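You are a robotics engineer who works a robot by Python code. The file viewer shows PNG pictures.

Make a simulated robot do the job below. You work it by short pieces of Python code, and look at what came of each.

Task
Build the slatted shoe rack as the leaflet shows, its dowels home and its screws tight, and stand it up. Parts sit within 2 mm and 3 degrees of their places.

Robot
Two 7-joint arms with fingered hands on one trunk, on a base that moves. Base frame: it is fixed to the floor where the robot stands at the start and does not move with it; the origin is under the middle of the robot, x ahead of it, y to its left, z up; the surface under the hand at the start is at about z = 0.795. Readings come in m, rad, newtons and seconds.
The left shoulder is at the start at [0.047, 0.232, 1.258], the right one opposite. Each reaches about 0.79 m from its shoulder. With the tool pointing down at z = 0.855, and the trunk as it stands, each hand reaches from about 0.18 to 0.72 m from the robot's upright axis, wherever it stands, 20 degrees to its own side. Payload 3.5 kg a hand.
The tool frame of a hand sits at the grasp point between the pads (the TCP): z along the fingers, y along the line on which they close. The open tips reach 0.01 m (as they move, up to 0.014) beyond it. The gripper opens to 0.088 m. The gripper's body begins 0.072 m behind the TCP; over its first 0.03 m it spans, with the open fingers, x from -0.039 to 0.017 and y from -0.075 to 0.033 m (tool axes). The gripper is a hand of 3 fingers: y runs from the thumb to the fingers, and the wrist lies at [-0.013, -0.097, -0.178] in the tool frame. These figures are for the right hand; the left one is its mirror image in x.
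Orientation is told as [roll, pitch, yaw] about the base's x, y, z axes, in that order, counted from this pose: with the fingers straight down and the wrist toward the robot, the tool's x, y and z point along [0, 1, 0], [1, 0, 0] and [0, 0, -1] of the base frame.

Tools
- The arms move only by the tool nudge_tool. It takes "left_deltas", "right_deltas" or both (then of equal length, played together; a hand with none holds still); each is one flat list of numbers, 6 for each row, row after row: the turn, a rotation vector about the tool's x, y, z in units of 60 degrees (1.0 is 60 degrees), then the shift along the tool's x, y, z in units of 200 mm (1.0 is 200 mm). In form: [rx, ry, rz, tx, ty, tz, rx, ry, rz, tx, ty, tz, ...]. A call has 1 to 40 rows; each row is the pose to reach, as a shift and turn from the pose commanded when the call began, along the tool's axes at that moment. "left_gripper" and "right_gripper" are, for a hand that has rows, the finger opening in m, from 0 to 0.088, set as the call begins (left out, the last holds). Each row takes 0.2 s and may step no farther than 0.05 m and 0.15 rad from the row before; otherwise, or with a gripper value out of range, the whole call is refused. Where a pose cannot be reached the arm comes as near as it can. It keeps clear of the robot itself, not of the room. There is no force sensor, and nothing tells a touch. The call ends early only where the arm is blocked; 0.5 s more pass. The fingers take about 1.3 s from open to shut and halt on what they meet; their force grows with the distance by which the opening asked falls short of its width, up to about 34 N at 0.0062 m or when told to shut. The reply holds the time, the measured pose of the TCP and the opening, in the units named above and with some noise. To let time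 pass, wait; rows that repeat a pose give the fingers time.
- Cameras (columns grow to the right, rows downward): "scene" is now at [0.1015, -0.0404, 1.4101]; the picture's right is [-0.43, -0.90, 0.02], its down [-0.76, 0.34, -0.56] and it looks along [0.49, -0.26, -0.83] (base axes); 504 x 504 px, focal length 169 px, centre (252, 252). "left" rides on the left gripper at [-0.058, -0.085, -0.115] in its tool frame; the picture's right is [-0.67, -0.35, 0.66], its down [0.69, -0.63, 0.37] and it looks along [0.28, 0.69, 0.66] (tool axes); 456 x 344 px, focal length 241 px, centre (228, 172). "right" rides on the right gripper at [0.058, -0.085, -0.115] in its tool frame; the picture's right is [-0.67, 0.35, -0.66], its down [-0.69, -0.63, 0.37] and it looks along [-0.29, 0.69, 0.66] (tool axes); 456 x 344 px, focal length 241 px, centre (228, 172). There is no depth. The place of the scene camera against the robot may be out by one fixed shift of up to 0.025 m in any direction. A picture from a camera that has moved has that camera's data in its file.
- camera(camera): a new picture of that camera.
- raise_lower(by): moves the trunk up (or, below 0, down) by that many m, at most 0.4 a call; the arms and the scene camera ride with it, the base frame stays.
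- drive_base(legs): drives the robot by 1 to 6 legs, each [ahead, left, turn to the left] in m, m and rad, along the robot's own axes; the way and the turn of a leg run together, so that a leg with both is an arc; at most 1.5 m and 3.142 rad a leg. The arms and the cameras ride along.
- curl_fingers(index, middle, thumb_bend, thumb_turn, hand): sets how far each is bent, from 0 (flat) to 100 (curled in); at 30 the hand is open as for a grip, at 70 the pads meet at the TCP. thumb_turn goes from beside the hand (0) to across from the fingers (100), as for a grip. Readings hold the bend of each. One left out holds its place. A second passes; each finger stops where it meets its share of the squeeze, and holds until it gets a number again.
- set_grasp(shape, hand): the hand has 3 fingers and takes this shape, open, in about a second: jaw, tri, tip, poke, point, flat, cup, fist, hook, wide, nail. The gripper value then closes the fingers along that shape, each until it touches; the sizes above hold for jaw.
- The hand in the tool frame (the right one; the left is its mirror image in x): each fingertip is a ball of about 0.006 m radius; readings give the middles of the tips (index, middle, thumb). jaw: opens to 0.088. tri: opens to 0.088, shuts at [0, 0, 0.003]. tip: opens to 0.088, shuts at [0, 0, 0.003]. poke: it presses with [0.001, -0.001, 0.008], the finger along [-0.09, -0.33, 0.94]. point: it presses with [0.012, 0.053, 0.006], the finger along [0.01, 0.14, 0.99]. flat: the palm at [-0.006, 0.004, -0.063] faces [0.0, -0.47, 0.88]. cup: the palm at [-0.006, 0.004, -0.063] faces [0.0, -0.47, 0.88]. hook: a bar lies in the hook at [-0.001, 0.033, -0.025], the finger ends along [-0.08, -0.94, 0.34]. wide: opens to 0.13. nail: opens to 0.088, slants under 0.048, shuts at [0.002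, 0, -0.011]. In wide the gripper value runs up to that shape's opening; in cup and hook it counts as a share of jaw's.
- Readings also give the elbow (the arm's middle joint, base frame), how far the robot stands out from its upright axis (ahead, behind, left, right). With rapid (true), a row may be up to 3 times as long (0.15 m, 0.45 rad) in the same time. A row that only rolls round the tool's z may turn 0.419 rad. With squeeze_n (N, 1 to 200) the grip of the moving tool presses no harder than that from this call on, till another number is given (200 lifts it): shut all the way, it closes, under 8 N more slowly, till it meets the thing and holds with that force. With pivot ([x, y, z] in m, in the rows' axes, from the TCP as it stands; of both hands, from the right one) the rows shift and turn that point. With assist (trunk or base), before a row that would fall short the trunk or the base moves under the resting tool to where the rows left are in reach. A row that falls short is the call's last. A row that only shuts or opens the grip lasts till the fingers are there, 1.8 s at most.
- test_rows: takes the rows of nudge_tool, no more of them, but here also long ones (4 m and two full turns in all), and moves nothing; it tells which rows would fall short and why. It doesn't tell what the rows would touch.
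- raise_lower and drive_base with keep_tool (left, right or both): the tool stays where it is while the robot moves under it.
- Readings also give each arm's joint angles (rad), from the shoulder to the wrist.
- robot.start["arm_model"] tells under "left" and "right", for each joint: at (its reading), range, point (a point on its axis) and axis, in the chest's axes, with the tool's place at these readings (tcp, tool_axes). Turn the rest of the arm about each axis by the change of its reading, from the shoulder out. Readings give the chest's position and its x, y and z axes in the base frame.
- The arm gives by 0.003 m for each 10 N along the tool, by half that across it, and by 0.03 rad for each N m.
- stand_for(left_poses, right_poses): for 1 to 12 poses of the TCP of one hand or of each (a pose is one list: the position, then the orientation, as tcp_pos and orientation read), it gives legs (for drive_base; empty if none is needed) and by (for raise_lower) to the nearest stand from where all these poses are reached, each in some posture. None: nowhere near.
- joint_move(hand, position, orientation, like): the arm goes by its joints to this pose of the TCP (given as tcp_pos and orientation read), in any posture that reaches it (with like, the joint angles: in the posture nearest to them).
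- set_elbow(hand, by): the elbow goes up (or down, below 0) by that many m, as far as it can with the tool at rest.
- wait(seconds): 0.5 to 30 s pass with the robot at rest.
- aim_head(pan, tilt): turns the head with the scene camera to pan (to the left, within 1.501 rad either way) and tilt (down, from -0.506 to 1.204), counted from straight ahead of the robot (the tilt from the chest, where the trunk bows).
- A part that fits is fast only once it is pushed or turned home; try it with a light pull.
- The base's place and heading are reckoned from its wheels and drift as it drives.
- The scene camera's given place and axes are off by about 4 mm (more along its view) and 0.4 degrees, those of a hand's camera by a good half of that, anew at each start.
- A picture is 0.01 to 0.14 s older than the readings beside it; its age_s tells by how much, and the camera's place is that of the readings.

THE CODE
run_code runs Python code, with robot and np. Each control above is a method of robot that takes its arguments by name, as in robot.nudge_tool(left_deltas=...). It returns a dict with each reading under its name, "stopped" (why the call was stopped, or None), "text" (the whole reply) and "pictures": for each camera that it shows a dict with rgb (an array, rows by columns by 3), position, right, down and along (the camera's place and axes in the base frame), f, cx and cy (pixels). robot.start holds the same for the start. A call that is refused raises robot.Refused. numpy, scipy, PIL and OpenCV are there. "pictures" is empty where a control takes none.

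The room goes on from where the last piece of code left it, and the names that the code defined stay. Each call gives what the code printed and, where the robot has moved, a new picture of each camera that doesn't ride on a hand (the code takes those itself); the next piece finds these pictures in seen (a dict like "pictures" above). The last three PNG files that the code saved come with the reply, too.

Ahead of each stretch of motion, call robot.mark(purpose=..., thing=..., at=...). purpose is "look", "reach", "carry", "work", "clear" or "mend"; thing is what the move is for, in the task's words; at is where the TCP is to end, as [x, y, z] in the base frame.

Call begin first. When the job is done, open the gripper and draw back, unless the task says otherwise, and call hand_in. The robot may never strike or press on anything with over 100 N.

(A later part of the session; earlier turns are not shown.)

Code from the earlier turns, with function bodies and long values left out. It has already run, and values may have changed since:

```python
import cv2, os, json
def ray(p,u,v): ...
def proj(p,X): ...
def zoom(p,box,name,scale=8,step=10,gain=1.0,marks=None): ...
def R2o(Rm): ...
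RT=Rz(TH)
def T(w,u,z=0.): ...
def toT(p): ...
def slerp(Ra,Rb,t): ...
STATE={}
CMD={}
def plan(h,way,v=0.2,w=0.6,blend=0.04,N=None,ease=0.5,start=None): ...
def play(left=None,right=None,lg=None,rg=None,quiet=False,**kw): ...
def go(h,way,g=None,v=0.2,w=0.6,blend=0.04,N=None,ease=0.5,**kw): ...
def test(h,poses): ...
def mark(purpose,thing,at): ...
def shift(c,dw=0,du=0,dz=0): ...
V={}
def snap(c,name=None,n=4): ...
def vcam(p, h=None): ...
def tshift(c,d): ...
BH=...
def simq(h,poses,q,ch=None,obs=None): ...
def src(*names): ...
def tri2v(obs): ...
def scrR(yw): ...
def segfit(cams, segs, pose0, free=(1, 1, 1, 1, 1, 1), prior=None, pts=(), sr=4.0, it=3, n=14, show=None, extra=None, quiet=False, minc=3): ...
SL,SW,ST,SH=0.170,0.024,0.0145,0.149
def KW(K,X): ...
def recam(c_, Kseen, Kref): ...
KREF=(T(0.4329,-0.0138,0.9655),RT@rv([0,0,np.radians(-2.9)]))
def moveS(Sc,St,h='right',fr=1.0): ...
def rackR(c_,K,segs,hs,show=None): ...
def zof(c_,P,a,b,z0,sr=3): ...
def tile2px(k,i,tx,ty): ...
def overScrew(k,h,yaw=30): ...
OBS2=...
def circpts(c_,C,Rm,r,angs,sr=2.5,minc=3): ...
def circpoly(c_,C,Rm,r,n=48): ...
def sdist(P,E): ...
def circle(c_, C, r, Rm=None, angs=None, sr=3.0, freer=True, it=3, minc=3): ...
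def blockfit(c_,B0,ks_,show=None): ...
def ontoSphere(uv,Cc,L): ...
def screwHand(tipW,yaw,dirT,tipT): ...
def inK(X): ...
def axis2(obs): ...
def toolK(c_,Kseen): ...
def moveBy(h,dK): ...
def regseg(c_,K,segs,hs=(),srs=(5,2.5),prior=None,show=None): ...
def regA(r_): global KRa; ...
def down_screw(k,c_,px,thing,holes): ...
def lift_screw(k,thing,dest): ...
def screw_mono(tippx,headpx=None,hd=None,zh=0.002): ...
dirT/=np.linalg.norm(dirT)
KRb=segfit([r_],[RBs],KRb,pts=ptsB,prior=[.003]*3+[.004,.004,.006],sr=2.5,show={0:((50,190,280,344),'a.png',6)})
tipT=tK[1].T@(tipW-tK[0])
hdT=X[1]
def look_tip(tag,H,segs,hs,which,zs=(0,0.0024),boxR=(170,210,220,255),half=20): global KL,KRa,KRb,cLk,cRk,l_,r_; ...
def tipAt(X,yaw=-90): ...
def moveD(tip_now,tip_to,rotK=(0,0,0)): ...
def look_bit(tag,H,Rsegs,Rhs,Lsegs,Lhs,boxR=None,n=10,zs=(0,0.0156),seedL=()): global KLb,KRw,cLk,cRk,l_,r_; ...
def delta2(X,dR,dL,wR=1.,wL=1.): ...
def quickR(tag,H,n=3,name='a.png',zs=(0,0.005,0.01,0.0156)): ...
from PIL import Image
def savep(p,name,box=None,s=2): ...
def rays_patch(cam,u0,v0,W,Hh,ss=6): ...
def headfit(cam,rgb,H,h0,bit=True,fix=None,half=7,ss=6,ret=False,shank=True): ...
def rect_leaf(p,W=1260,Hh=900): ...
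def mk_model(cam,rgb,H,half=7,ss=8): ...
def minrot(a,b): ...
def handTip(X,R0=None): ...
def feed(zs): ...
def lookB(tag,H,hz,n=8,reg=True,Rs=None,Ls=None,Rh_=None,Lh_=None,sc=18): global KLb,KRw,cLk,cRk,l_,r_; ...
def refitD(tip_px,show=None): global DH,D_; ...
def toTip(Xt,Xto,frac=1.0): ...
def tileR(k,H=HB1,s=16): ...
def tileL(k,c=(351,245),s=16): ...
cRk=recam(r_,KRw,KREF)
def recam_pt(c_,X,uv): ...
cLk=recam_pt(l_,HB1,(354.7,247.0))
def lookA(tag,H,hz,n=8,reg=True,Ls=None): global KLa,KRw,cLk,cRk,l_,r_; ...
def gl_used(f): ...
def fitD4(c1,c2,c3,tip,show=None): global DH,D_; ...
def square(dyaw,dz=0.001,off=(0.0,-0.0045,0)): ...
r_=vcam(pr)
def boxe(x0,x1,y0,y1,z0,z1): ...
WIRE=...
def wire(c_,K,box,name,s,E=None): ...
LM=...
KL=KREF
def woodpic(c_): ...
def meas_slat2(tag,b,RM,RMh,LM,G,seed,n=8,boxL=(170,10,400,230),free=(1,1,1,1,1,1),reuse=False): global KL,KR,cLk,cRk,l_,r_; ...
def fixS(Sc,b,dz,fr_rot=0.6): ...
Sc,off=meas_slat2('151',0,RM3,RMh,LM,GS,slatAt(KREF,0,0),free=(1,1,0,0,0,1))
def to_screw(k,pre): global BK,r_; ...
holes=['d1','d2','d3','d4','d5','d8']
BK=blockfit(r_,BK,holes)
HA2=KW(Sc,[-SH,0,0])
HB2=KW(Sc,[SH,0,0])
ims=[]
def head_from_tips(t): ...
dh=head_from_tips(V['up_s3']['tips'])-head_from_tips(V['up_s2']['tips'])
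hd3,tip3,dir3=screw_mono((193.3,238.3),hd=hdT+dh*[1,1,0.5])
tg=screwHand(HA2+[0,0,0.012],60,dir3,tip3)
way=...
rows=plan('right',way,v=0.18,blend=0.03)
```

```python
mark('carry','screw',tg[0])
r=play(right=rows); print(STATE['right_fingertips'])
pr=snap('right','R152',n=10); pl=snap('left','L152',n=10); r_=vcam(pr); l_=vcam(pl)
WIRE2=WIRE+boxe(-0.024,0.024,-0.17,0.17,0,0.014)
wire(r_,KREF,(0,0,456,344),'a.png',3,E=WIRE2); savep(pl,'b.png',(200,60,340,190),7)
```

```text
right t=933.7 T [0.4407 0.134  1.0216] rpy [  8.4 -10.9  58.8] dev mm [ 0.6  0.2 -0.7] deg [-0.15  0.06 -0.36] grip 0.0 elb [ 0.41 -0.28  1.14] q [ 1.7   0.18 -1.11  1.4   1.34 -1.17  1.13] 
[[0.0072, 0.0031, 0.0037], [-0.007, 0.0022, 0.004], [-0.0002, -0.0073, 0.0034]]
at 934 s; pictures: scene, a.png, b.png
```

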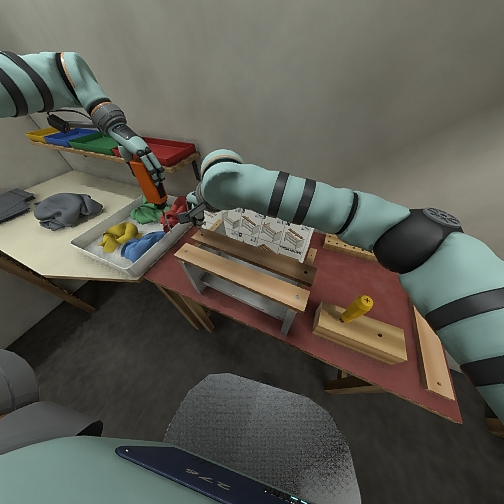

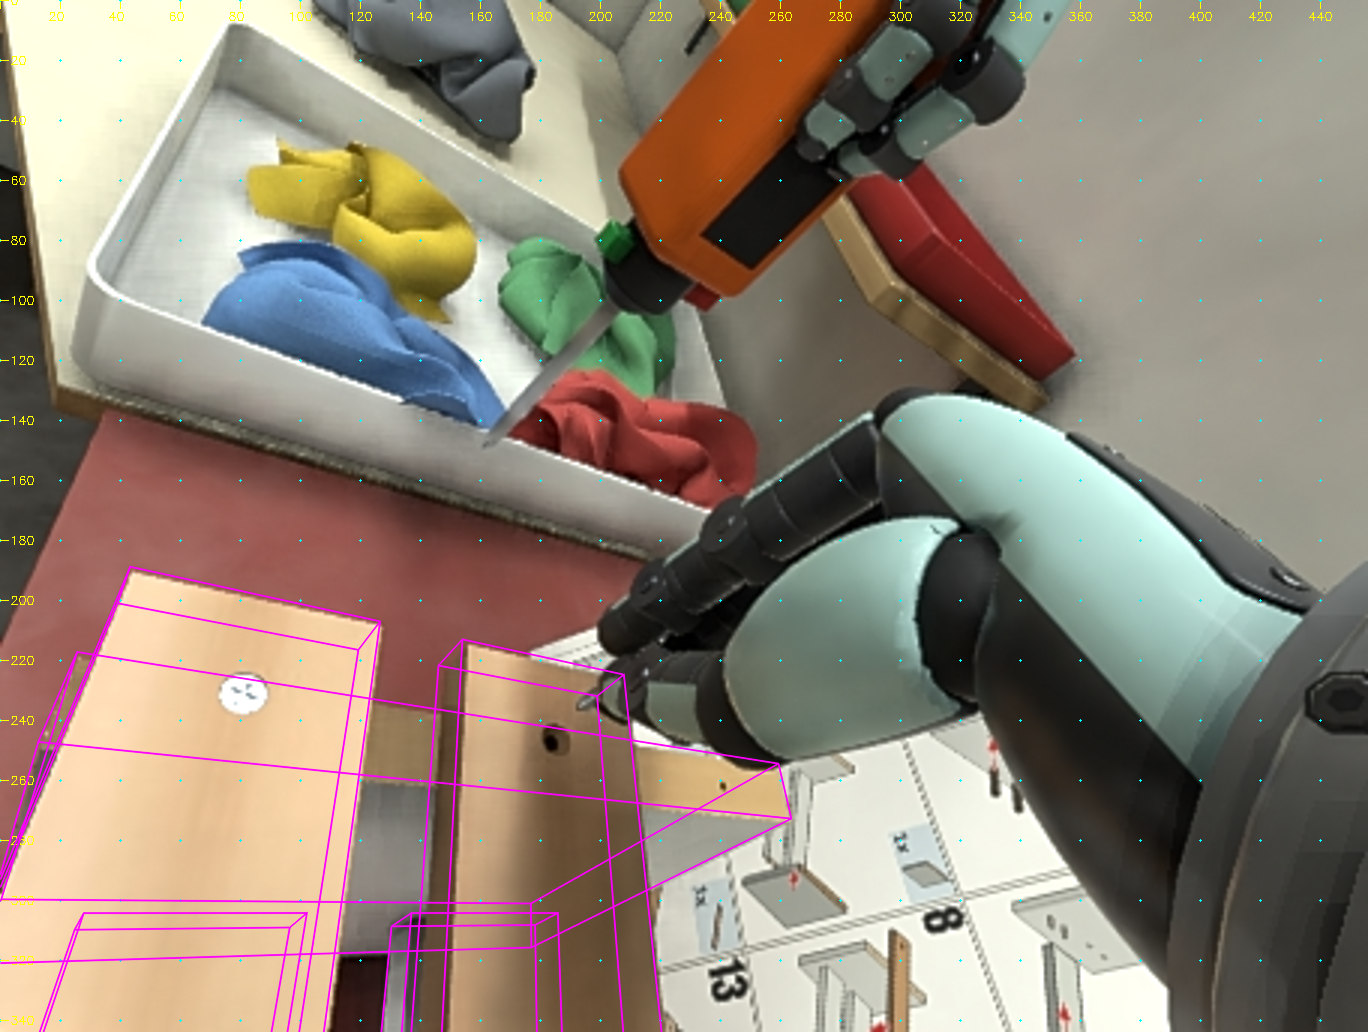

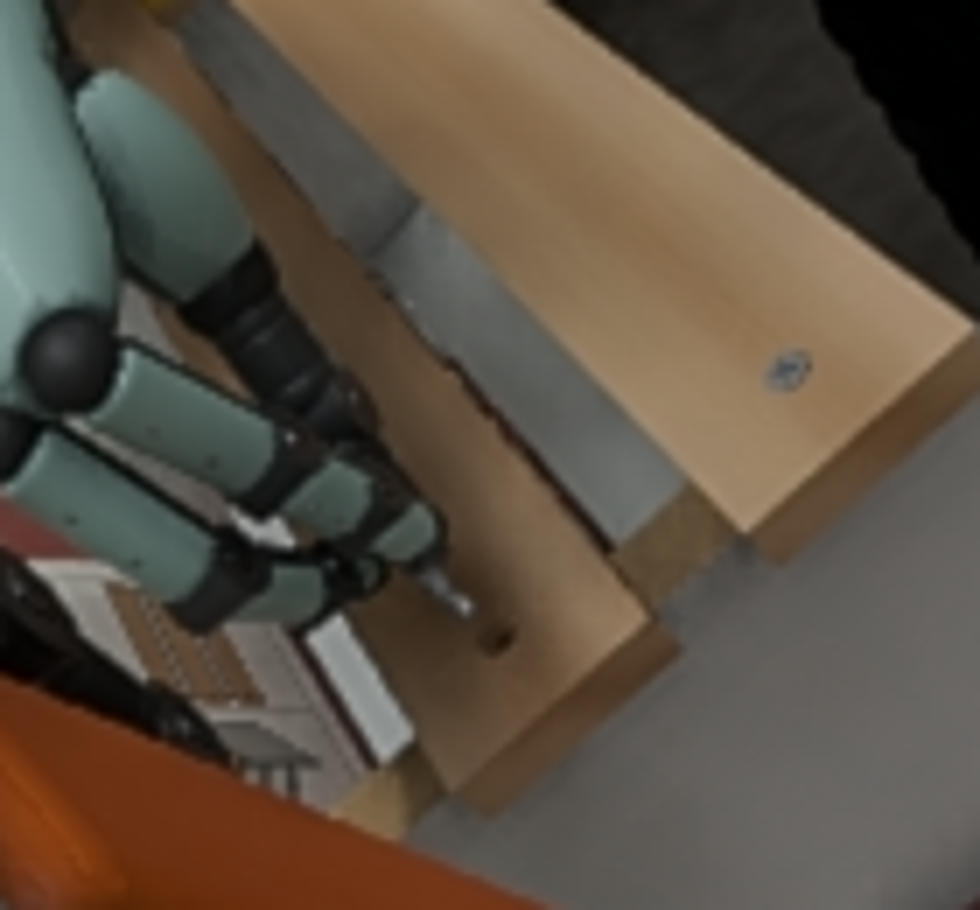

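```python
RA2=[([-0.092,0.165,0.014],[-0.092,0.10,0.014]),([-0.044,0.165,0.014],[-0.044,0.10,0.014]),([-0.088,0.17,0.014],[-0.048,0.17,0.014]),([0.04,0.14,0],[0.09,0.14,0]),([0.095,0.143,0],[0.095,0.155,0],5),([0.095,0.14,-0.01],[0.095,0.14,-0.09]),([-0.034,0.158,0],[-0.027,0.158,0],4)]
RA2h=[[0.068,0.149,0]]
LM2=[LM[0],LM[1],LM[2],LM[3],LM[4],LM[6]]
KRa=KREF
def look_tip2(tag,H,Rs,Rh,Ls,which,zs=(0,0.0024),boxR=(170,215,215,260),reuse=False,n=10):
    global KRa,KRb,KL,cRk,cLk,r_,l_
    if not reuse: pr=snap('right','R'+tag,n=n); pl=snap('left','L'+tag,n=n); r_=vcam(pr); l_=vcam(pl)
    K=regseg(r_,KRa if which=='A' else KRb,Rs,Rh,srs=(4,2.5))
    if which=='A': KRa=K
    else: KRb=K
    cRk=recam(r_,K,KREF); KL=segfit([l_],[Ls],KL,prior=[.001]*3+[.002]*3,sr=2.5); cLk=recam(l_,KL,KREF)
    mk_=[H+[0,0,z] for z in zs]; uL=proj(cLk,H).astype(int)
    a=zoom(r_,boxR,None,scale=14,gain=1.5,marks=proj(cRk,mk_)); b=zoom(l_,(uL[0]-22,uL[1]-23,uL[0]+8,uL[1]+7),None,scale=21,gain=1.9,marks=proj(cLk,mk_))
    Image.fromarray(np.hstack([a,b])).save('a.png'); print(STATE['right_fingertips'])
look_tip2('152',HA2,RA2,RA2h,LM2,'A',zs=(0,0.012),reuse=True)
```

```text
fit T [ 0.4336 -0.015   0.9651] d mm [-0.   0.  -0.1] deg [-0.01  0.09  0.  ] sd [0.09 0.09 0.32 0.13 0.07 0.04] | 0:9 0.02/0.09 0:14 0.04/0.15 0:14 -0.05/0.08 0:14 0.04/0.15 0:5 -0.00/0.56 0:12 0.06/0.45 0:4 0.15/0.08 | pts [[0.0, -0.0]]
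fit T [ 0.4346 -0.0146  0.9685] d mm [-0.  -0.5  0.3] deg [-0.03  0.01  0.  ] sd [0.13 0.38 0.59 0.06 0.07 0.05] | 0:14 -0.02/0.07 0:14 -0.01/0.06 0:8 -0.11/0.05 0:14 0.07/0.28 0:14 -0.00/0.05 0:6 0.09/0.08 | pts []
[[0.0072, 0.0031, 0.0037], [-0.007, 0.0022, 0.004], [-0.0002, -0.0073, 0.0034]]
at 934 s; pictures: a.png
```

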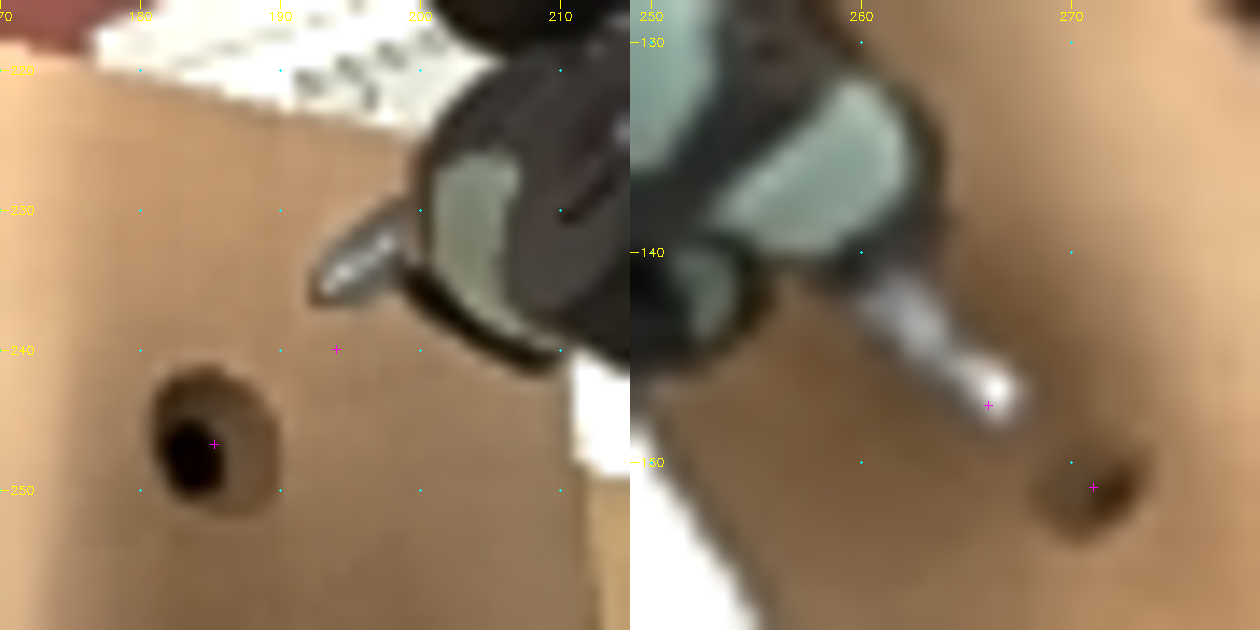

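```python
def axis2v(pR1,pR2,pL1,pL2):
    nR=np.cross(ray(cRk,*pR1)[1],ray(cRk,*pR2)[1]); nL=np.cross(ray(cLk,*pL1)[1],ray(cLk,*pL2)[1]); nR/=np.linalg.norm(nR); nL/=np.linalg.norm(nL)
    a=np.cross(nR,nL); s=np.linalg.norm(a); a=a/s*np.sign(a[2]); print('axis K',(KREF[1].T@a).round(3),'plane angle sin %.2f'%s); return a
Xt,e1=tri2v([(cRk,(192.3,236.5)),(cLk,(267.2,147.8))]); print('tip',inK(Xt).round(4),e1,'hole',inK(HA2).round(4))
ax=axis2v((192.3,236.5),(198.7,231.7),(267.2,147.8),(261.4,142.2))
# check by the pinch: where the head should be
M_=KREF[1]@KRa[1].T; toolK=(KREF[0]+M_@(r_['tool'][0]-KRa[0]),M_@r_['tool'][1])
tipT3=toolK[1].T@(Xt-toolK[0]); print('tip in tool',tipT3.round(4),'mono',tip3.round(4))
hdW=toolK[0]+toolK[1]@hd3; a2=(hdW-Xt)/np.linalg.norm(hdW-Xt); print('axis by head',(KREF[1].T@a2).round(3),np.linalg.norm(hdW-Xt))
```

```text
tip [-0.0002  0.1512  0.0261] [[0.3, 0.1], [0.2, -0.0]] hole [0.0009 0.1488 0.014 ]
axis K [-0.064 -0.078  0.995] plane angle sin 0.85
tip in tool [-0.0038 -0.0039  0.0299] mono [-0.005  -0.0044  0.0301]
axis by head [ 0.023 -0.031  0.999] 0.029564026866633432
at 934 s; pictures: none, as the robot has not moved
```

```python
def toTipR(Xt,Xto,axK):
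    a_=KREF[1]@np.array([axK[0],axK[1],1.]); M=minrot(a_,np.array([0,0,1.])); p_,R_=CMD['right']; return (Xto+M@(p_-Xt),M@R_)
t1=toTipR(Xt,HA2+[0,0,0.006],(-0.005,-0.045)); t2=toTipR(Xt,HA2+[0,0,0.0024],(-0.005,-0.045))
go('right',[t1,t2],N=5,blend=0.002)
look_tip2('153',HA2,RA2,RA2h,LM2,'A')
```

```text
right t=935.1 T [0.4404 0.1332 1.0114] rpy [ 7.6 -8.7 59.2] dev mm [-0.9  0.4 -1.2] deg [ 0.05  0.05 -0.11] grip 0.0 elb [ 0.41 -0.28  1.14] q [ 1.7   0.17 -1.12  1.36  1.37 -1.19  1.11] 
fit T [ 0.4323 -0.0145  0.9645] d mm [-0.   0.   0.1] deg [-0.09  0.07  0.01] sd [0.09 0.09 0.33 0.14 0.08 0.04] | 0:9 -0.03/0.07 0:14 0.04/0.12 0:14 -0.00/0.08 0:14 0.05/0.12 0:5 0.02/0.98 0:12 0.10/0.16 0:4 0.04/0.08 | pts []
fit T [ 0.4346 -0.0145  0.9686] d mm [-0.1  0.2  0.1] deg [-0.01 -0.    0.01] sd [0.13 0.36 0.57 0.06 0.07 0.05] | 0:14 -0.01/0.06 0:14 0.00/0.06 0:8 -0.10/0.05 0:14 -0.00/0.46 0:14 0.00/0.05 0:6 0.10/0.07 | pts []
[[0.0072, 0.0031, 0.0037], [-0.007, 0.0022, 0.004], [-0.0002, -0.0073, 0.0034]]
at 935 s; pictures: scene, a.png
```

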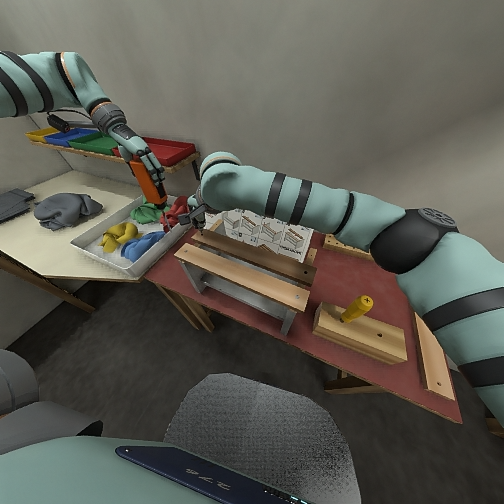

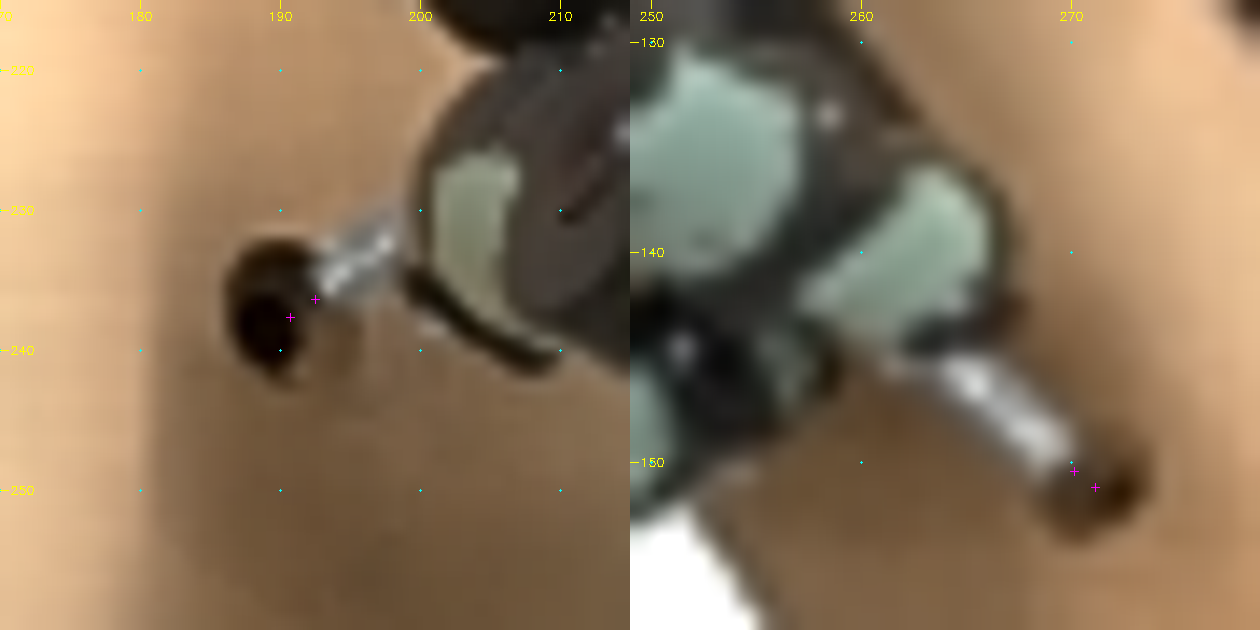

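```python
go('right',[moveBy('right',[0,0,-0.014])],v=0.014)
look_tip2('154',HA2,RA2,RA2h,LM2,'A',zs=(0,0.018),boxR=(185,205,230,250),n=6)
```

```text
right t=936.7 T [0.4417 0.1337 0.9977] rpy [ 7.6 -8.7 59.1] dev mm [ 0.4  0.9 -0.9] deg [ 0.08  0.1  -0.27] grip 0.0 elb [ 0.41 -0.28  1.13] q [ 1.68  0.16 -1.14  1.36  1.34 -1.17  1.11] 
fit T [ 0.4337 -0.0142  0.9647] d mm [-0.  0. -0.] deg [ 0.02 -0.03 -0.01] sd [0.09 0.1  0.33 0.15 0.08 0.04] | 0:10 0.00/0.05 0:14 0.04/0.18 0:14 -0.01/0.05 0:14 0.10/0.67 0:4 0.46/0.55 0:11 0.09/0.36 0:4 0.10/0.07 | pts []
fit T [ 0.4346 -0.0146  0.9686] d mm [ 0.1 -0.1 -0. ] deg [-0.    0.01 -0.01] sd [0.13 0.36 0.57 0.06 0.07 0.05] | 0:14 -0.01/0.06 0:14 -0.00/0.10 0:8 -0.10/0.05 0:14 0.04/0.29 0:14 -0.00/0.04 0:6 0.10/0.08 | pts []
[[0.0072, 0.0031, 0.0037], [-0.007, 0.0022, 0.004], [-0.0002, -0.0073, 0.0034]]
at 937 s; pictures: scene, a.png
```

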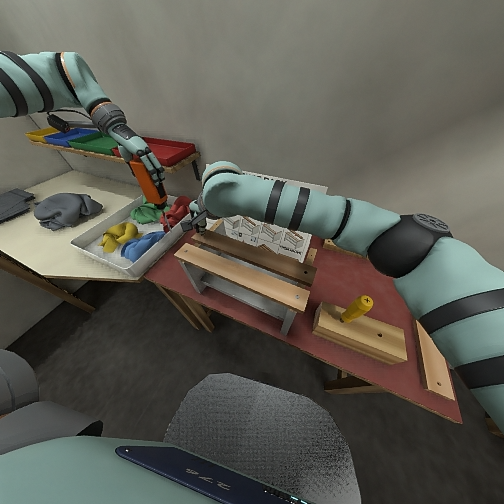

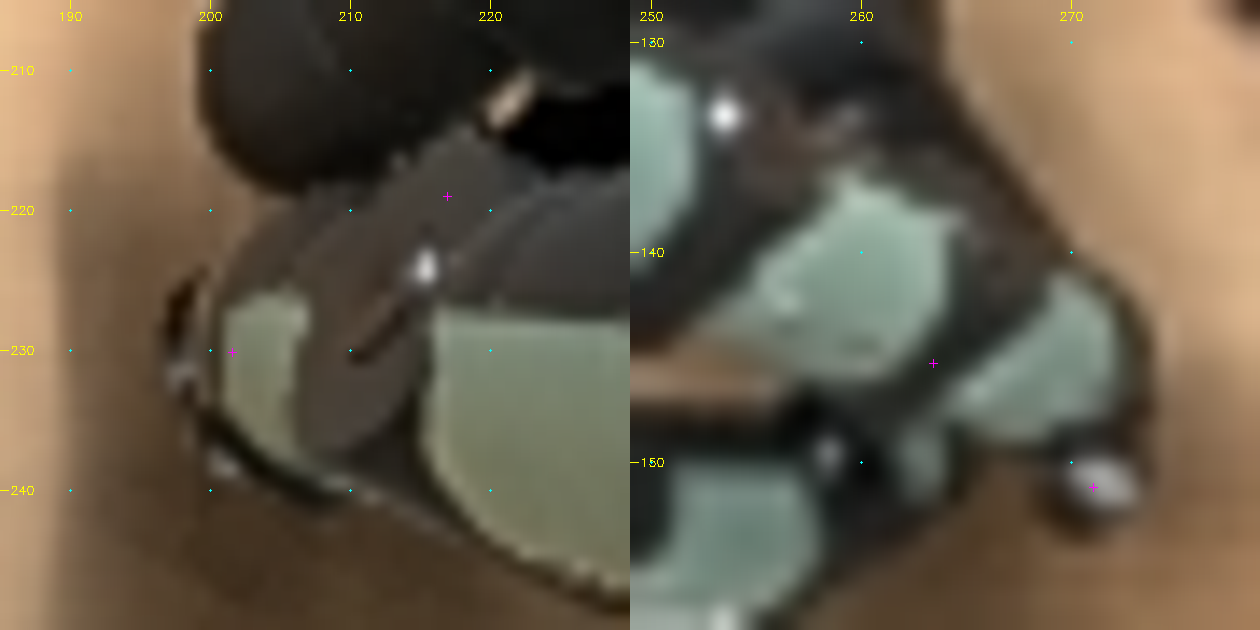

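```python
def release_screw(H,tag,Rs,Rh,Ls,which):
    c0=CMD['right']; mark('clear','screw',c0[0]+[0,0,0.035])
    play(right=[c0]*3+plan('right',[shift(c0,dz=0.035)],v=0.07),rg=0.016)
    look_tip2(tag,H,Rs,Rh,Ls,which,zs=(0,0.015),boxR=(160,215,205,260))
release_screw(HA2,'155',RA2,RA2h,LM2,'A')
```

```text
right t=939.4 T [0.4422 0.1339 1.0328] rpy [ 7.6 -8.7 59.1] dev mm [ 0.9  1.2 -0.8] deg [ 0.08  0.1  -0.27] grip 0.0164 elb [ 0.41 -0.28  1.15] q [ 1.74  0.17 -1.09  1.35  1.42 -1.22  1.1 ] 
fit T [ 0.4334 -0.0143  0.9656] d mm [-0. -0.  0.] deg [ 0.   -0.04 -0.01] sd [0.1  0.11 0.36 0.15 0.1  0.05] | 0:8 -0.06/0.10 0:14 0.04/0.14 0:14 -0.05/0.06 0:14 0.20/0.61 0:3 0.57/0.49 0:14 0.20/0.52 0:4 0.10/0.19 | pts []
fit T [ 0.4346 -0.0145  0.9686] d mm [-0.  0. -0.] deg [ 0.   -0.03 -0.  ] sd [0.13 0.36 0.57 0.06 0.07 0.05] | 0:14 -0.02/0.09 0:14 -0.01/0.05 0:8 -0.07/0.00 0:14 0.07/0.28 0:14 0.01/0.05 0:6 0.17/0.12 | pts []
[[0.0066, 0.0137, 0.0026], [-0.0071, 0.0134, 0.0043], [0.0001, -0.0153, 0.0023]]
at 939 s; pictures: scene, a.png
```

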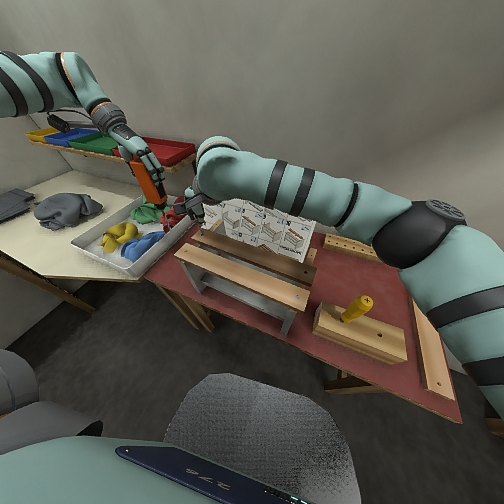

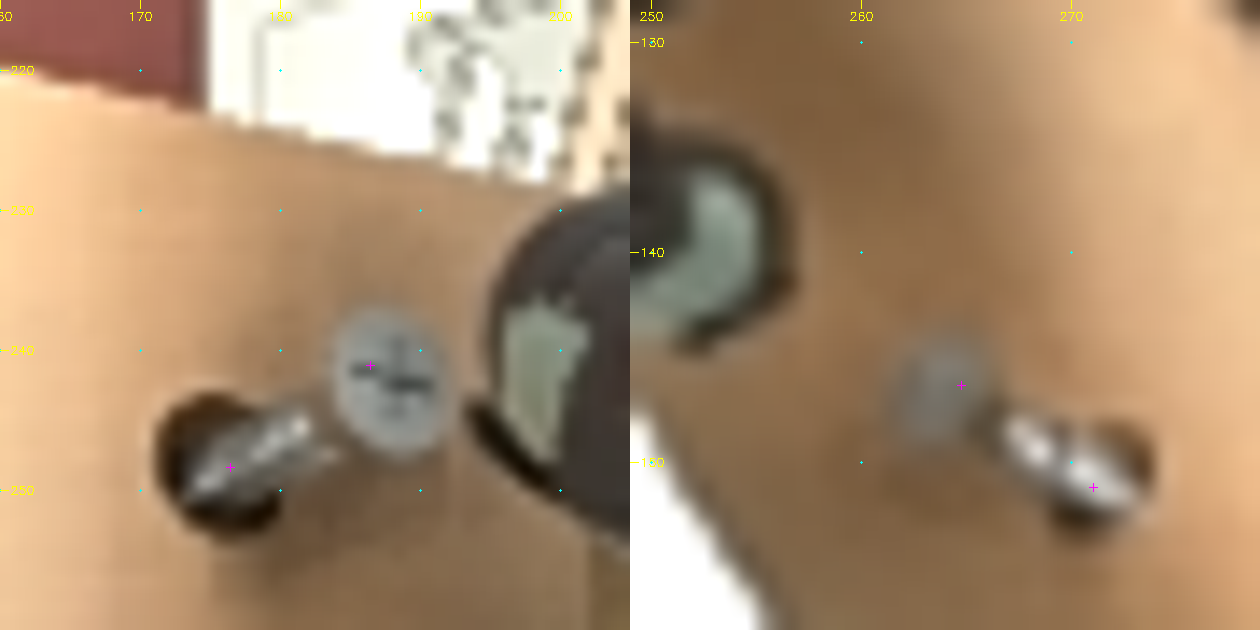

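```python
HEAD_A2,e1=tri2v([(cRk,(188.0,242.3)),(cLk,(263.7,146.7))]); print(inK(HEAD_A2).round(4),e1)
pre=[(T(0.455,-0.06,1.06),scrR(45)),(T(0.575,-0.265,1.02),scrR(32)),(T(0.715,-0.315,0.915),scrR(30))]
rows=plan('right',pre+[overScrew('s4',0.026)],v=0.2); test('right',rows); print(simq('right',rows,np.array(STATE['right_joint angles']),obs=OBS2))
pr=to_screw('s4',pre)
holes=['d2','d3','d4','d5','d6','d8']
BK=blockfit(r_,BK,holes)
Hp=proj(r_,[KW(BK,BH['s4']),KW(BK,BH['s4'])+[0,0,0.0082]]); print(Hp)
zoom(pr,(165,205,225,255),'a.png',scale=14,gain=1.7,marks=Hp)
```

```text
[0.0022 0.1481 0.029 ] [[0.0, 0.0], [0.0, -0.0]]
every row is in reach
right fingertips at the last pose, as now bent (base frame): [[0.626, -0.538, 0.855], [0.629, -0.552, 0.855], [0.599, -0.552, 0.854]]
(array([ 1.1943209 ,  0.90766598, -1.02550929,  1.08604598,  1.50558163,
       -0.84172576,  0.28241307]), {'e': 0.0, 'm': 0.42, 'yellow': 0.094, 'A': 0.054, 'B': 0.055, 'leaf': 0.092, 'body': 0.174}, array([ 0.4 , -0.53,  1.07]))
right t=944.5 T [ 0.7473 -0.3457  0.8561] rpy [-2.5 -4.3 30.3] dev mm [-0.7 -1.  -1.9] deg [-0.03  0.02  0.2 ] grip 0.0165 elb [ 0.4  -0.54  1.07] q [ 1.2   0.92 -1.03  1.11  1.5  -0.84  0.3 ] 
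radii [np.float64(4.47), np.float64(4.48), np.float64(4.49), np.float64(4.5), np.float64(4.51), np.float64(4.47)]
fit T [ 0.7207 -0.225   0.8225] d mm [-0.1 -0.1  0.1] deg [0.   0.   0.32] sd [0.1  0.05 0.13 0.05] |  | pts [[-0.0, -0.0], [0.0, 0.1], [-0.0, -0.0], [-0.0, 0.0], [0.0, 0.0], [0.0, 0.0]]
[[188.30554402 229.17689599]
 [195.34892334 226.41874111]]
at 945 s; pictures: scene, a.png
```

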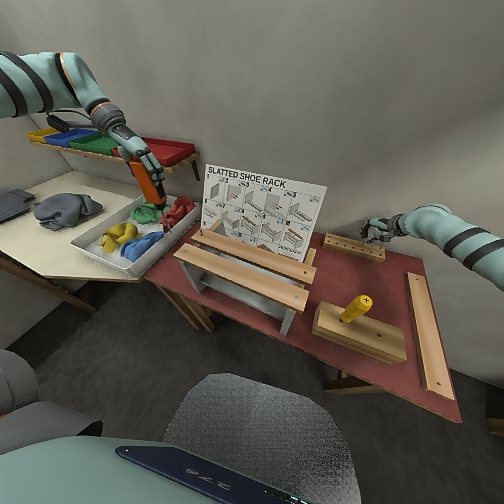

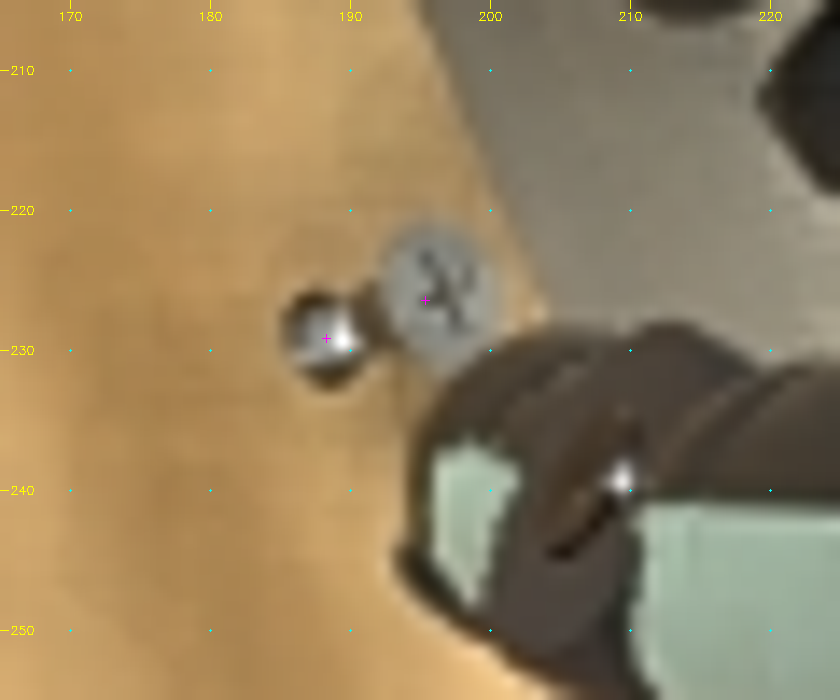

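```python
down_screw('s4',r_,(196.4,225.9),'screw',holes)
```

```text
lean mm [ 1.1 -0.   8.2]
right t=946.0 T [ 0.7517 -0.344   0.8344] rpy [-2.6 -4.4 30.3] dev mm [-0.1  0.3  1. ] deg [-0.05 -0.06  0.25] grip 0.0169 elb [ 0.4  -0.53  1.06] q [ 1.18  0.86 -1.03  1.03  1.49 -0.8   0.24] 
radii [np.float64(4.52), np.float64(4.51), np.float64(4.48), np.float64(4.53), np.float64(4.53), np.float64(4.49)]
fit T [ 0.7212 -0.225   0.8231] d mm [-0.  -0.5  0.3] deg [0.   0.   0.41] sd [0.09 0.04 0.1  0.05] |  | pts [[0.0, 0.0], [-0.0, 0.0], [-0.0, 0.0], [-0.0, -0.0], [0.0, 0.0], [0.0, -0.0]]
hole in tool [-0.0001 -0.0019  0.0112] [[0.0066, 0.0137, 0.0026], [-0.0071, 0.0134, 0.0043], [0.0001, -0.0153, 0.0023]]
at 946 s; pictures: scene, a.png
```

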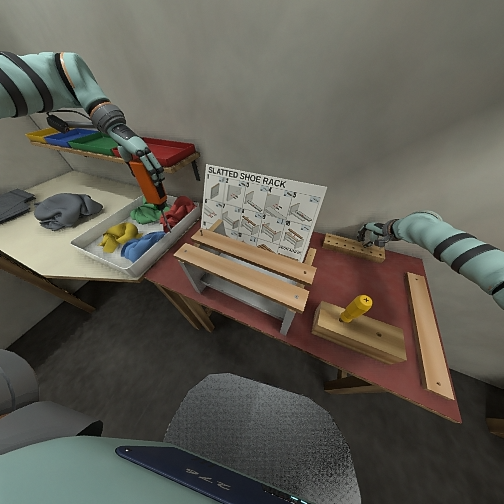

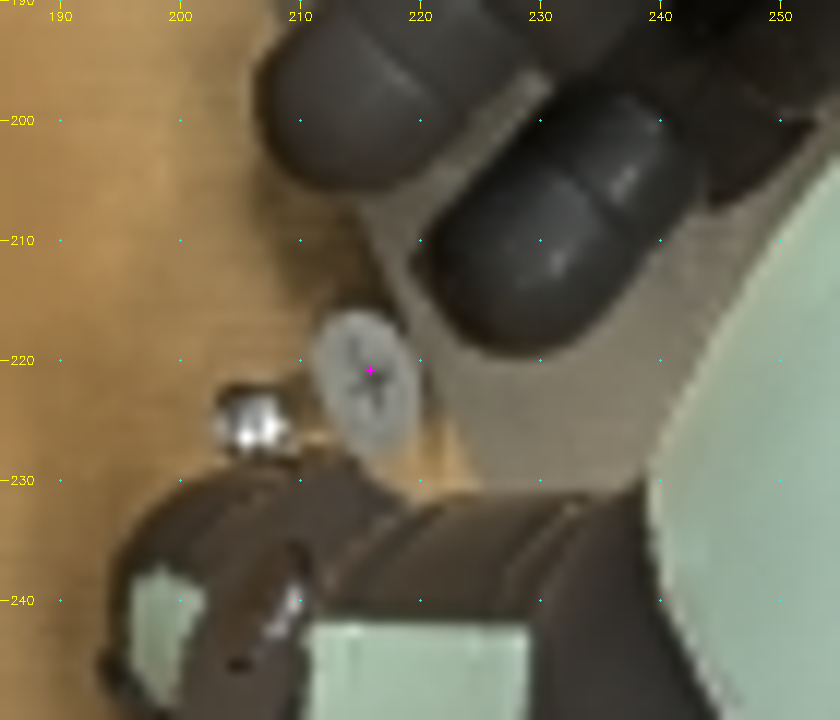

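```python
play(right=[tshift(CMD['right'],[0,-0.0017,0])])
lift_screw('s4','screw',HB2+[0,0,0.018])
ims=[]
for k in ['up_s3','up_s4']:
    im=zoom(V[k],(180,200,235,255),None,scale=12,gain=1.8); cv2.putText(im,k,(5,45),0,0.5,(255,255,0),1); ims.append(im)
Image.fromarray(np.hstack(ims)).save('a.png')
```

```text
right t=946.7 T [ 0.7501 -0.3452  0.8343] rpy [-2.6 -4.3 30.2] dev mm [-0.2 -0.   1. ] deg [-0.08 -0.01  0.08] grip 0.0167 elb [ 0.4  -0.53  1.06] q [ 1.17  0.87 -1.03  1.04  1.49 -0.8   0.25] 
right t=947.8 T [ 0.7505 -0.3449  0.8343] rpy [-2.3 -4.2 30.2] dev mm [0.2 0.2 1. ] deg [0.09 0.15 0.09] grip 0.0006 elb [ 0.4  -0.53  1.06] q [ 1.18  0.87 -1.03  1.04  1.49 -0.8   0.24] 
[[0.0083, 0.0064, 0.0043], [-0.0072, 0.0054, 0.0021], [0.0001, -0.0084, 0.0029]]
right t=949.5 T [ 0.7493 -0.3453  0.8674] rpy [-2.6 -4.3 30.2] dev mm [-1.  -0.2 -0.9] deg [-0.13 -0.04  0.07] grip 0.0011 elb [ 0.4  -0.54  1.08] q [ 1.21  0.92 -1.02  1.11  1.51 -0.88  0.3 ] 
[[0.0072, 0.0064, 0.0045], [-0.0072, 0.0054, 0.0021], [0.0005, -0.0071, 0.0021]]
at 950 s; pictures: scene, a.png
```

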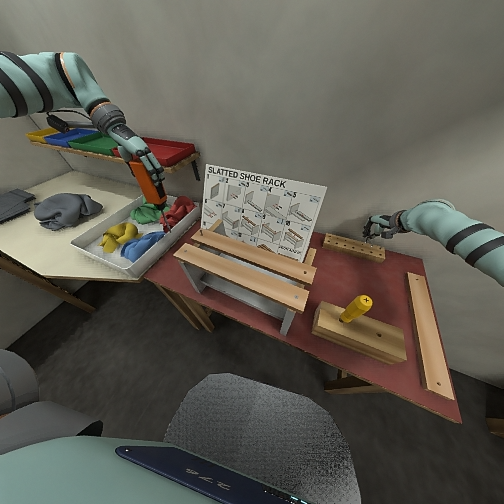

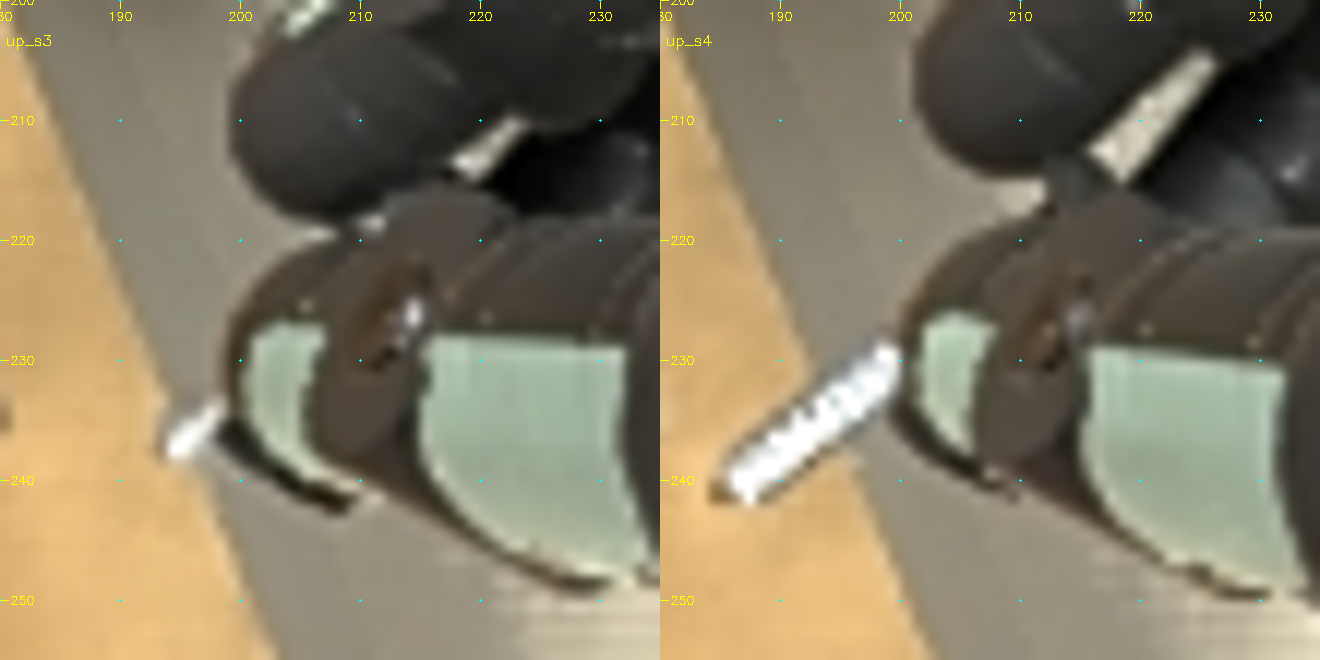

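```python
hd4,tip4,dir4=screw_mono((184.4,241.8),headpx=(216.0,217.8),zh=0.001)
for yw in (60,80,100):
    tg=screwHand(HB2+[0,0,0.012],yw,dir4,tip4)
    way=[(T(0.715,-0.33,0.93),scrR(30)),(T(0.585,-0.275,1.04),slerp(scrR(30),tg[1],0.4)),(tg[0]+[0,0,0.03],tg[1]),tg]
    rows=plan('right',way,v=0.18,blend=0.03); print(yw,len(rows),toT(tg[0]).round(3),np.degrees(R2o(RT.T@tg[1])).round(1)); test('right',rows)
    print(simq('right',rows,np.array(STATE['right_joint angles']),obs=OBS2))
```

```text
head [0.0008 0.0009 0.001 ] tip [ 0.0004 -0.0118  0.0282] dir [-0.014 -0.421  0.907]
60 16 [ 0.425 -0.164  1.022] [  0.9 -24.9  59.8]
every row is in reach
right fingertips at the last pose, as now bent (base frame): [[0.358, -0.271, 1.02], [0.367, -0.281, 1.021], [0.353, -0.285, 1.016]]
(array([ 1.1417672 ,  1.17310426, -0.86865926,  2.49327   ,  1.05813426,
       -1.02660932,  1.17852969]), {'e': 0.002, 'm': 0.02, 'yellow': 0.066, 'A': 0.279, 'B': 0.041, 'leaf': 0.108, 'body': 0.126}, array([ 0.37, -0.6 ,  1.11]))
80 16 [ 0.425 -0.164  1.022] [  0.9 -24.9  79.8]
every row is in reach
right fingertips at the last pose, as now bent (base frame): [[0.355, -0.271, 1.02], [0.367, -0.278, 1.021], [0.355, -0.286, 1.016]]
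(array([ 1.10039755,  1.20165034, -0.81773244,  2.31374122,  1.60758047,
       -0.72966901,  0.32854376]), {'e': 0.0, 'm': 0.199, 'yellow': 0.063, 'A': 0.278, 'B': 0.041, 'leaf': 0.106, 'body': 0.164}, array([ 0.36, -0.61,  1.11]))
100 17 [ 0.426 -0.164  1.022] [  0.9 -24.9  99.8]
every row is in reach
right fingertips at the last pose, as now bent (base frame): [[0.352, -0.273, 1.02], [0.366, -0.275, 1.021], [0.358, -0.286, 1.016]]
(array([ 1.06388297,  1.06772749, -0.71947281,  2.08461261,  2.23757402,
       -0.99346914, -0.30355633]), {'e': 0.0, 'm': 0.429, 'yellow': 0.069, 'A': 0.277, 'B': 0.041, 'leaf': 0.105, 'body': 0.211}, array([ 0.37, -0.58,  1.08]))
at 950 s; pictures: scene
```

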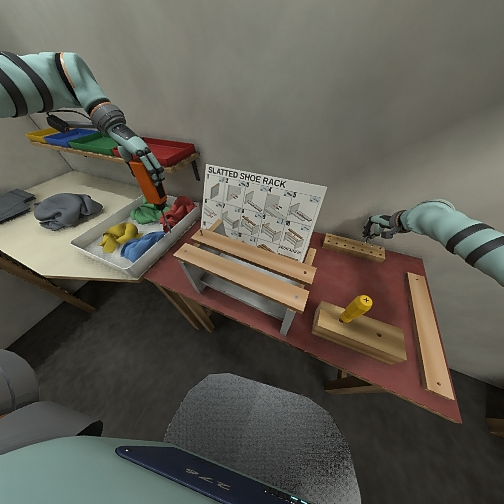

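```python
mark('carry','screw',tg[0])
r=play(right=rows); print(STATE['right_fingertips'])
pr=snap('right','R156',n=10); pl=snap('left','L156',n=10); r_=vcam(pr); l_=vcam(pl)
wire(r_,KREF,(0,0,456,344),'a.png',3,E=WIRE2); savep(pl,'b.png',(170,20,260,100),11)
```

```text
right t=954.0 T [ 0.4243 -0.164   1.0222] rpy [  1.  -25.   99.5] dev mm [-1.3 -0.2  0.2] deg [ 0.14  0.11 -0.26] grip 0.0011 elb [ 0.36 -0.59  1.08] q [ 1.07  1.07 -0.73  2.1   2.22 -0.98 -0.29] 
[[0.0072, 0.0064, 0.0045], [-0.0072, 0.0054, 0.0021], [0.0005, -0.0071, 0.0021]]
at 954 s; pictures: scene, a.png, b.png
```

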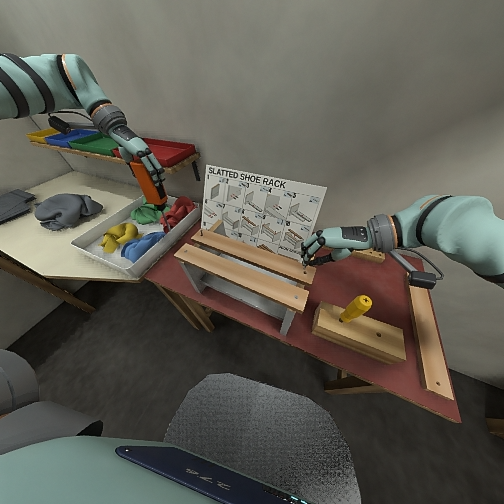

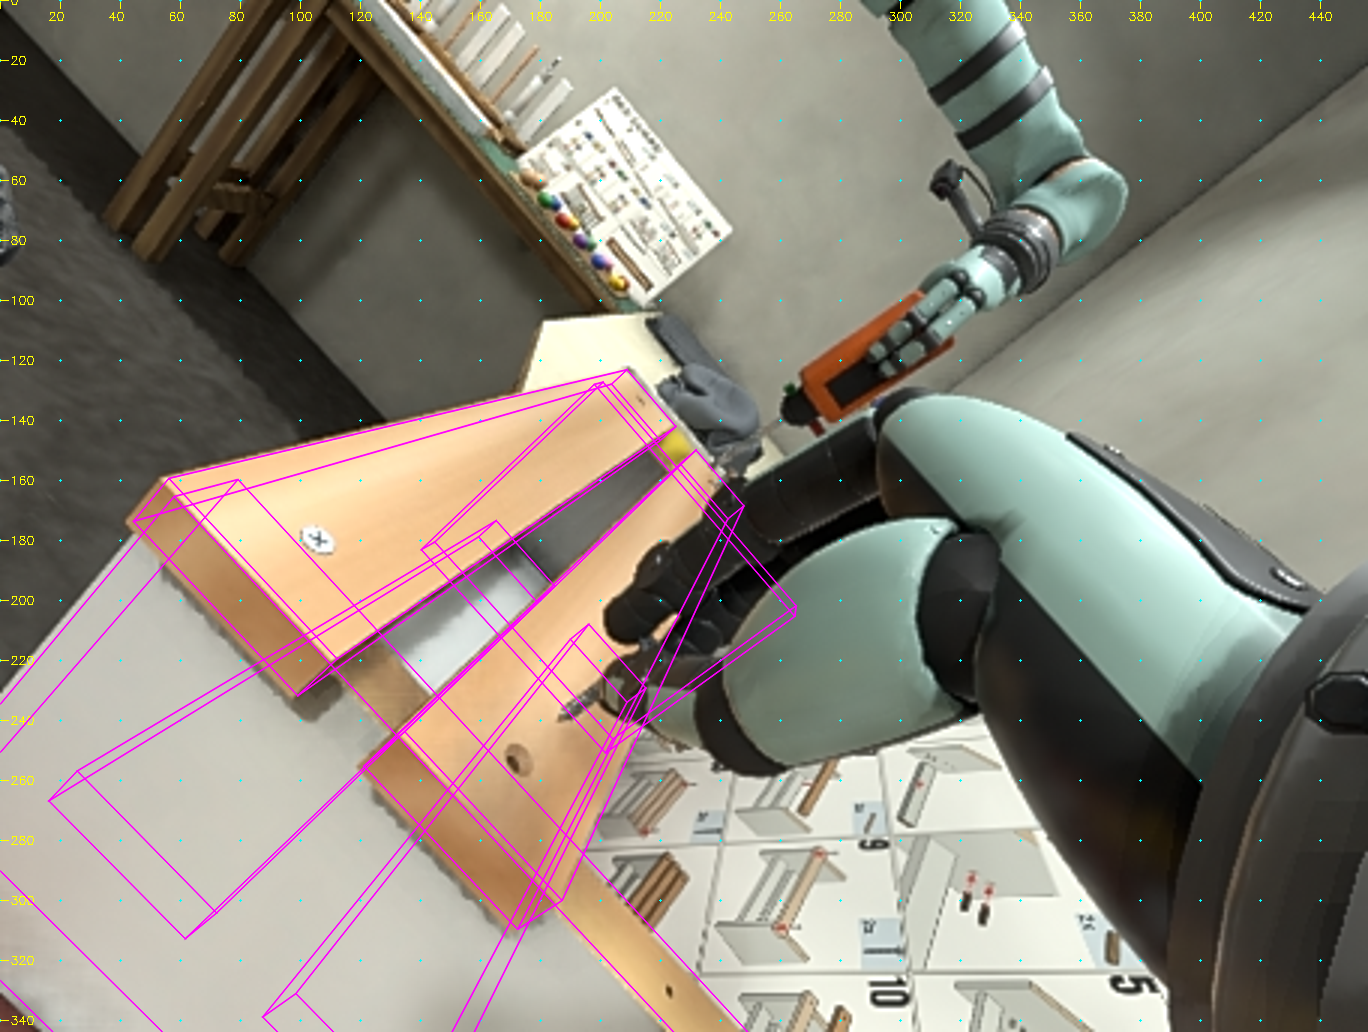

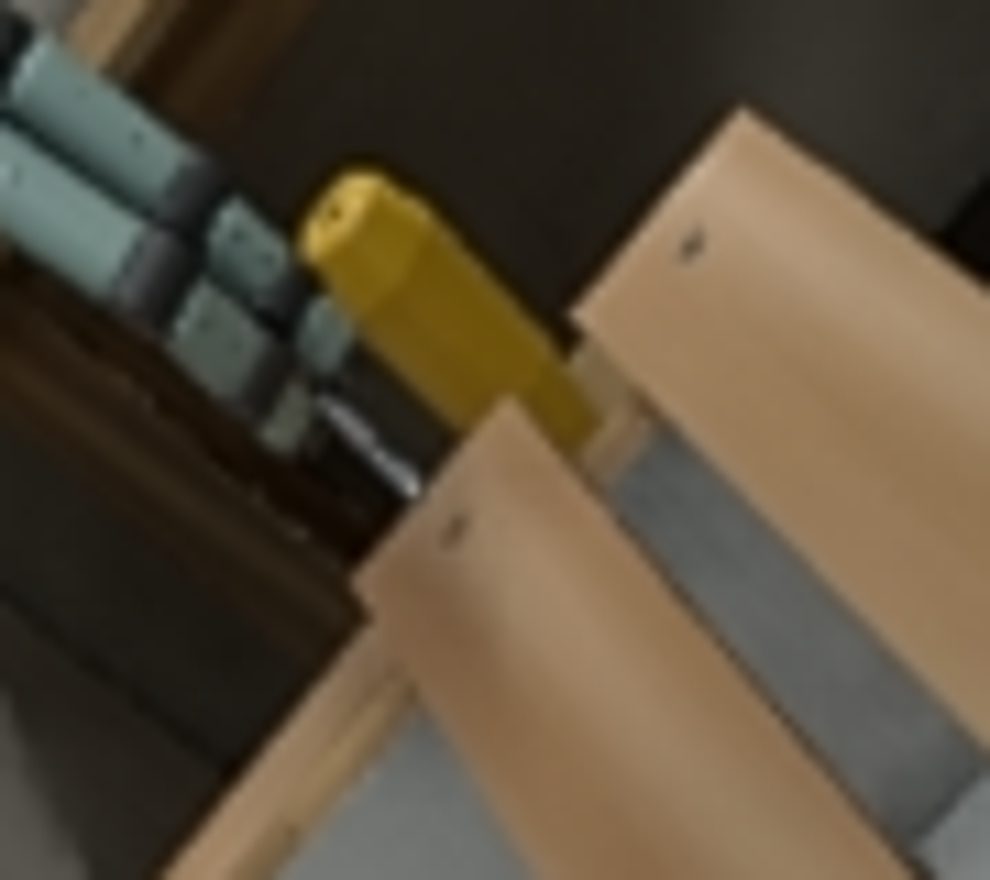

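```python
RB2=[([-0.092,-0.16,0.014],[-0.092,0.10,0.014]),([-0.044,-0.13,0.014],[-0.044,0.10,0.014]),([-0.088,-0.17,0.014],[-0.048,-0.17,0.014]),([0.035,-0.158,0],[0.06,-0.158,0],8),([0.04,-0.14,0],[0.07,-0.14,0],8),([-0.095,-0.158,-0.02],[-0.095,-0.158,-0.07],8),([-0.04,-0.158,0],[-0.03,-0.158,0],4)]
RB2h=[[0.068,-0.149,0]]
KRb=KREF
K=segfit([r_],[[]],KREF,pts=[(0,[-0.068,-0.149,0.014],(106.0,180.0),0.3),(0,[0.068,-0.149,0],(223.0,330.3),0.3)],prior=[.002]*3+[.003]*3,it=1); KRb=K
look_tip2('156',HB2,RB2,RB2h,LM,'B',zs=(0,0.012),boxR=(163,215,208,260),reuse=True)
```

```text
fit T [ 0.4324 -0.0148  0.9652] d mm [-0.5 -1.  -0.3] deg [ 0.01 -0.03  0.02] sd [0.37 0.32 0.53 0.17 0.13 0.14] |  | pts [[0.0, -0.0], [-0.0, 0.0]]
fit T [ 0.4322 -0.0156  0.9654] d mm [-0.2  0.7 -0.6] deg [0.   0.02 0.  ] sd [0.14 0.28 0.35 0.1  0.07 0.07] | 0:14 0.00/0.09 0:14 0.23/0.09 0:14 0.10/0.04 0:8 0.04/0.31 0:8 -0.15/0.14 0:8 0.13/0.05 0:4 -0.69/0.41 | pts [[0.5, 0.6]]
fit T [ 0.435  -0.0134  0.9687] d mm [0.3 1.1 0.1] deg [-0.03  0.05 -0.01] sd [0.1  0.35 0.56 0.06 0.07 0.04] | 0:14 0.01/0.06 0:14 0.10/0.15 0:8 -0.10/0.04 0:14 0.01/0.52 0:14 -0.00/0.03 0:8 -0.00/0.04 0:6 0.10/0.06 | pts []
[[0.0072, 0.0064, 0.0045], [-0.0072, 0.0054, 0.0021], [0.0005, -0.0071, 0.0021]]
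at 954 s; pictures: a.png
```

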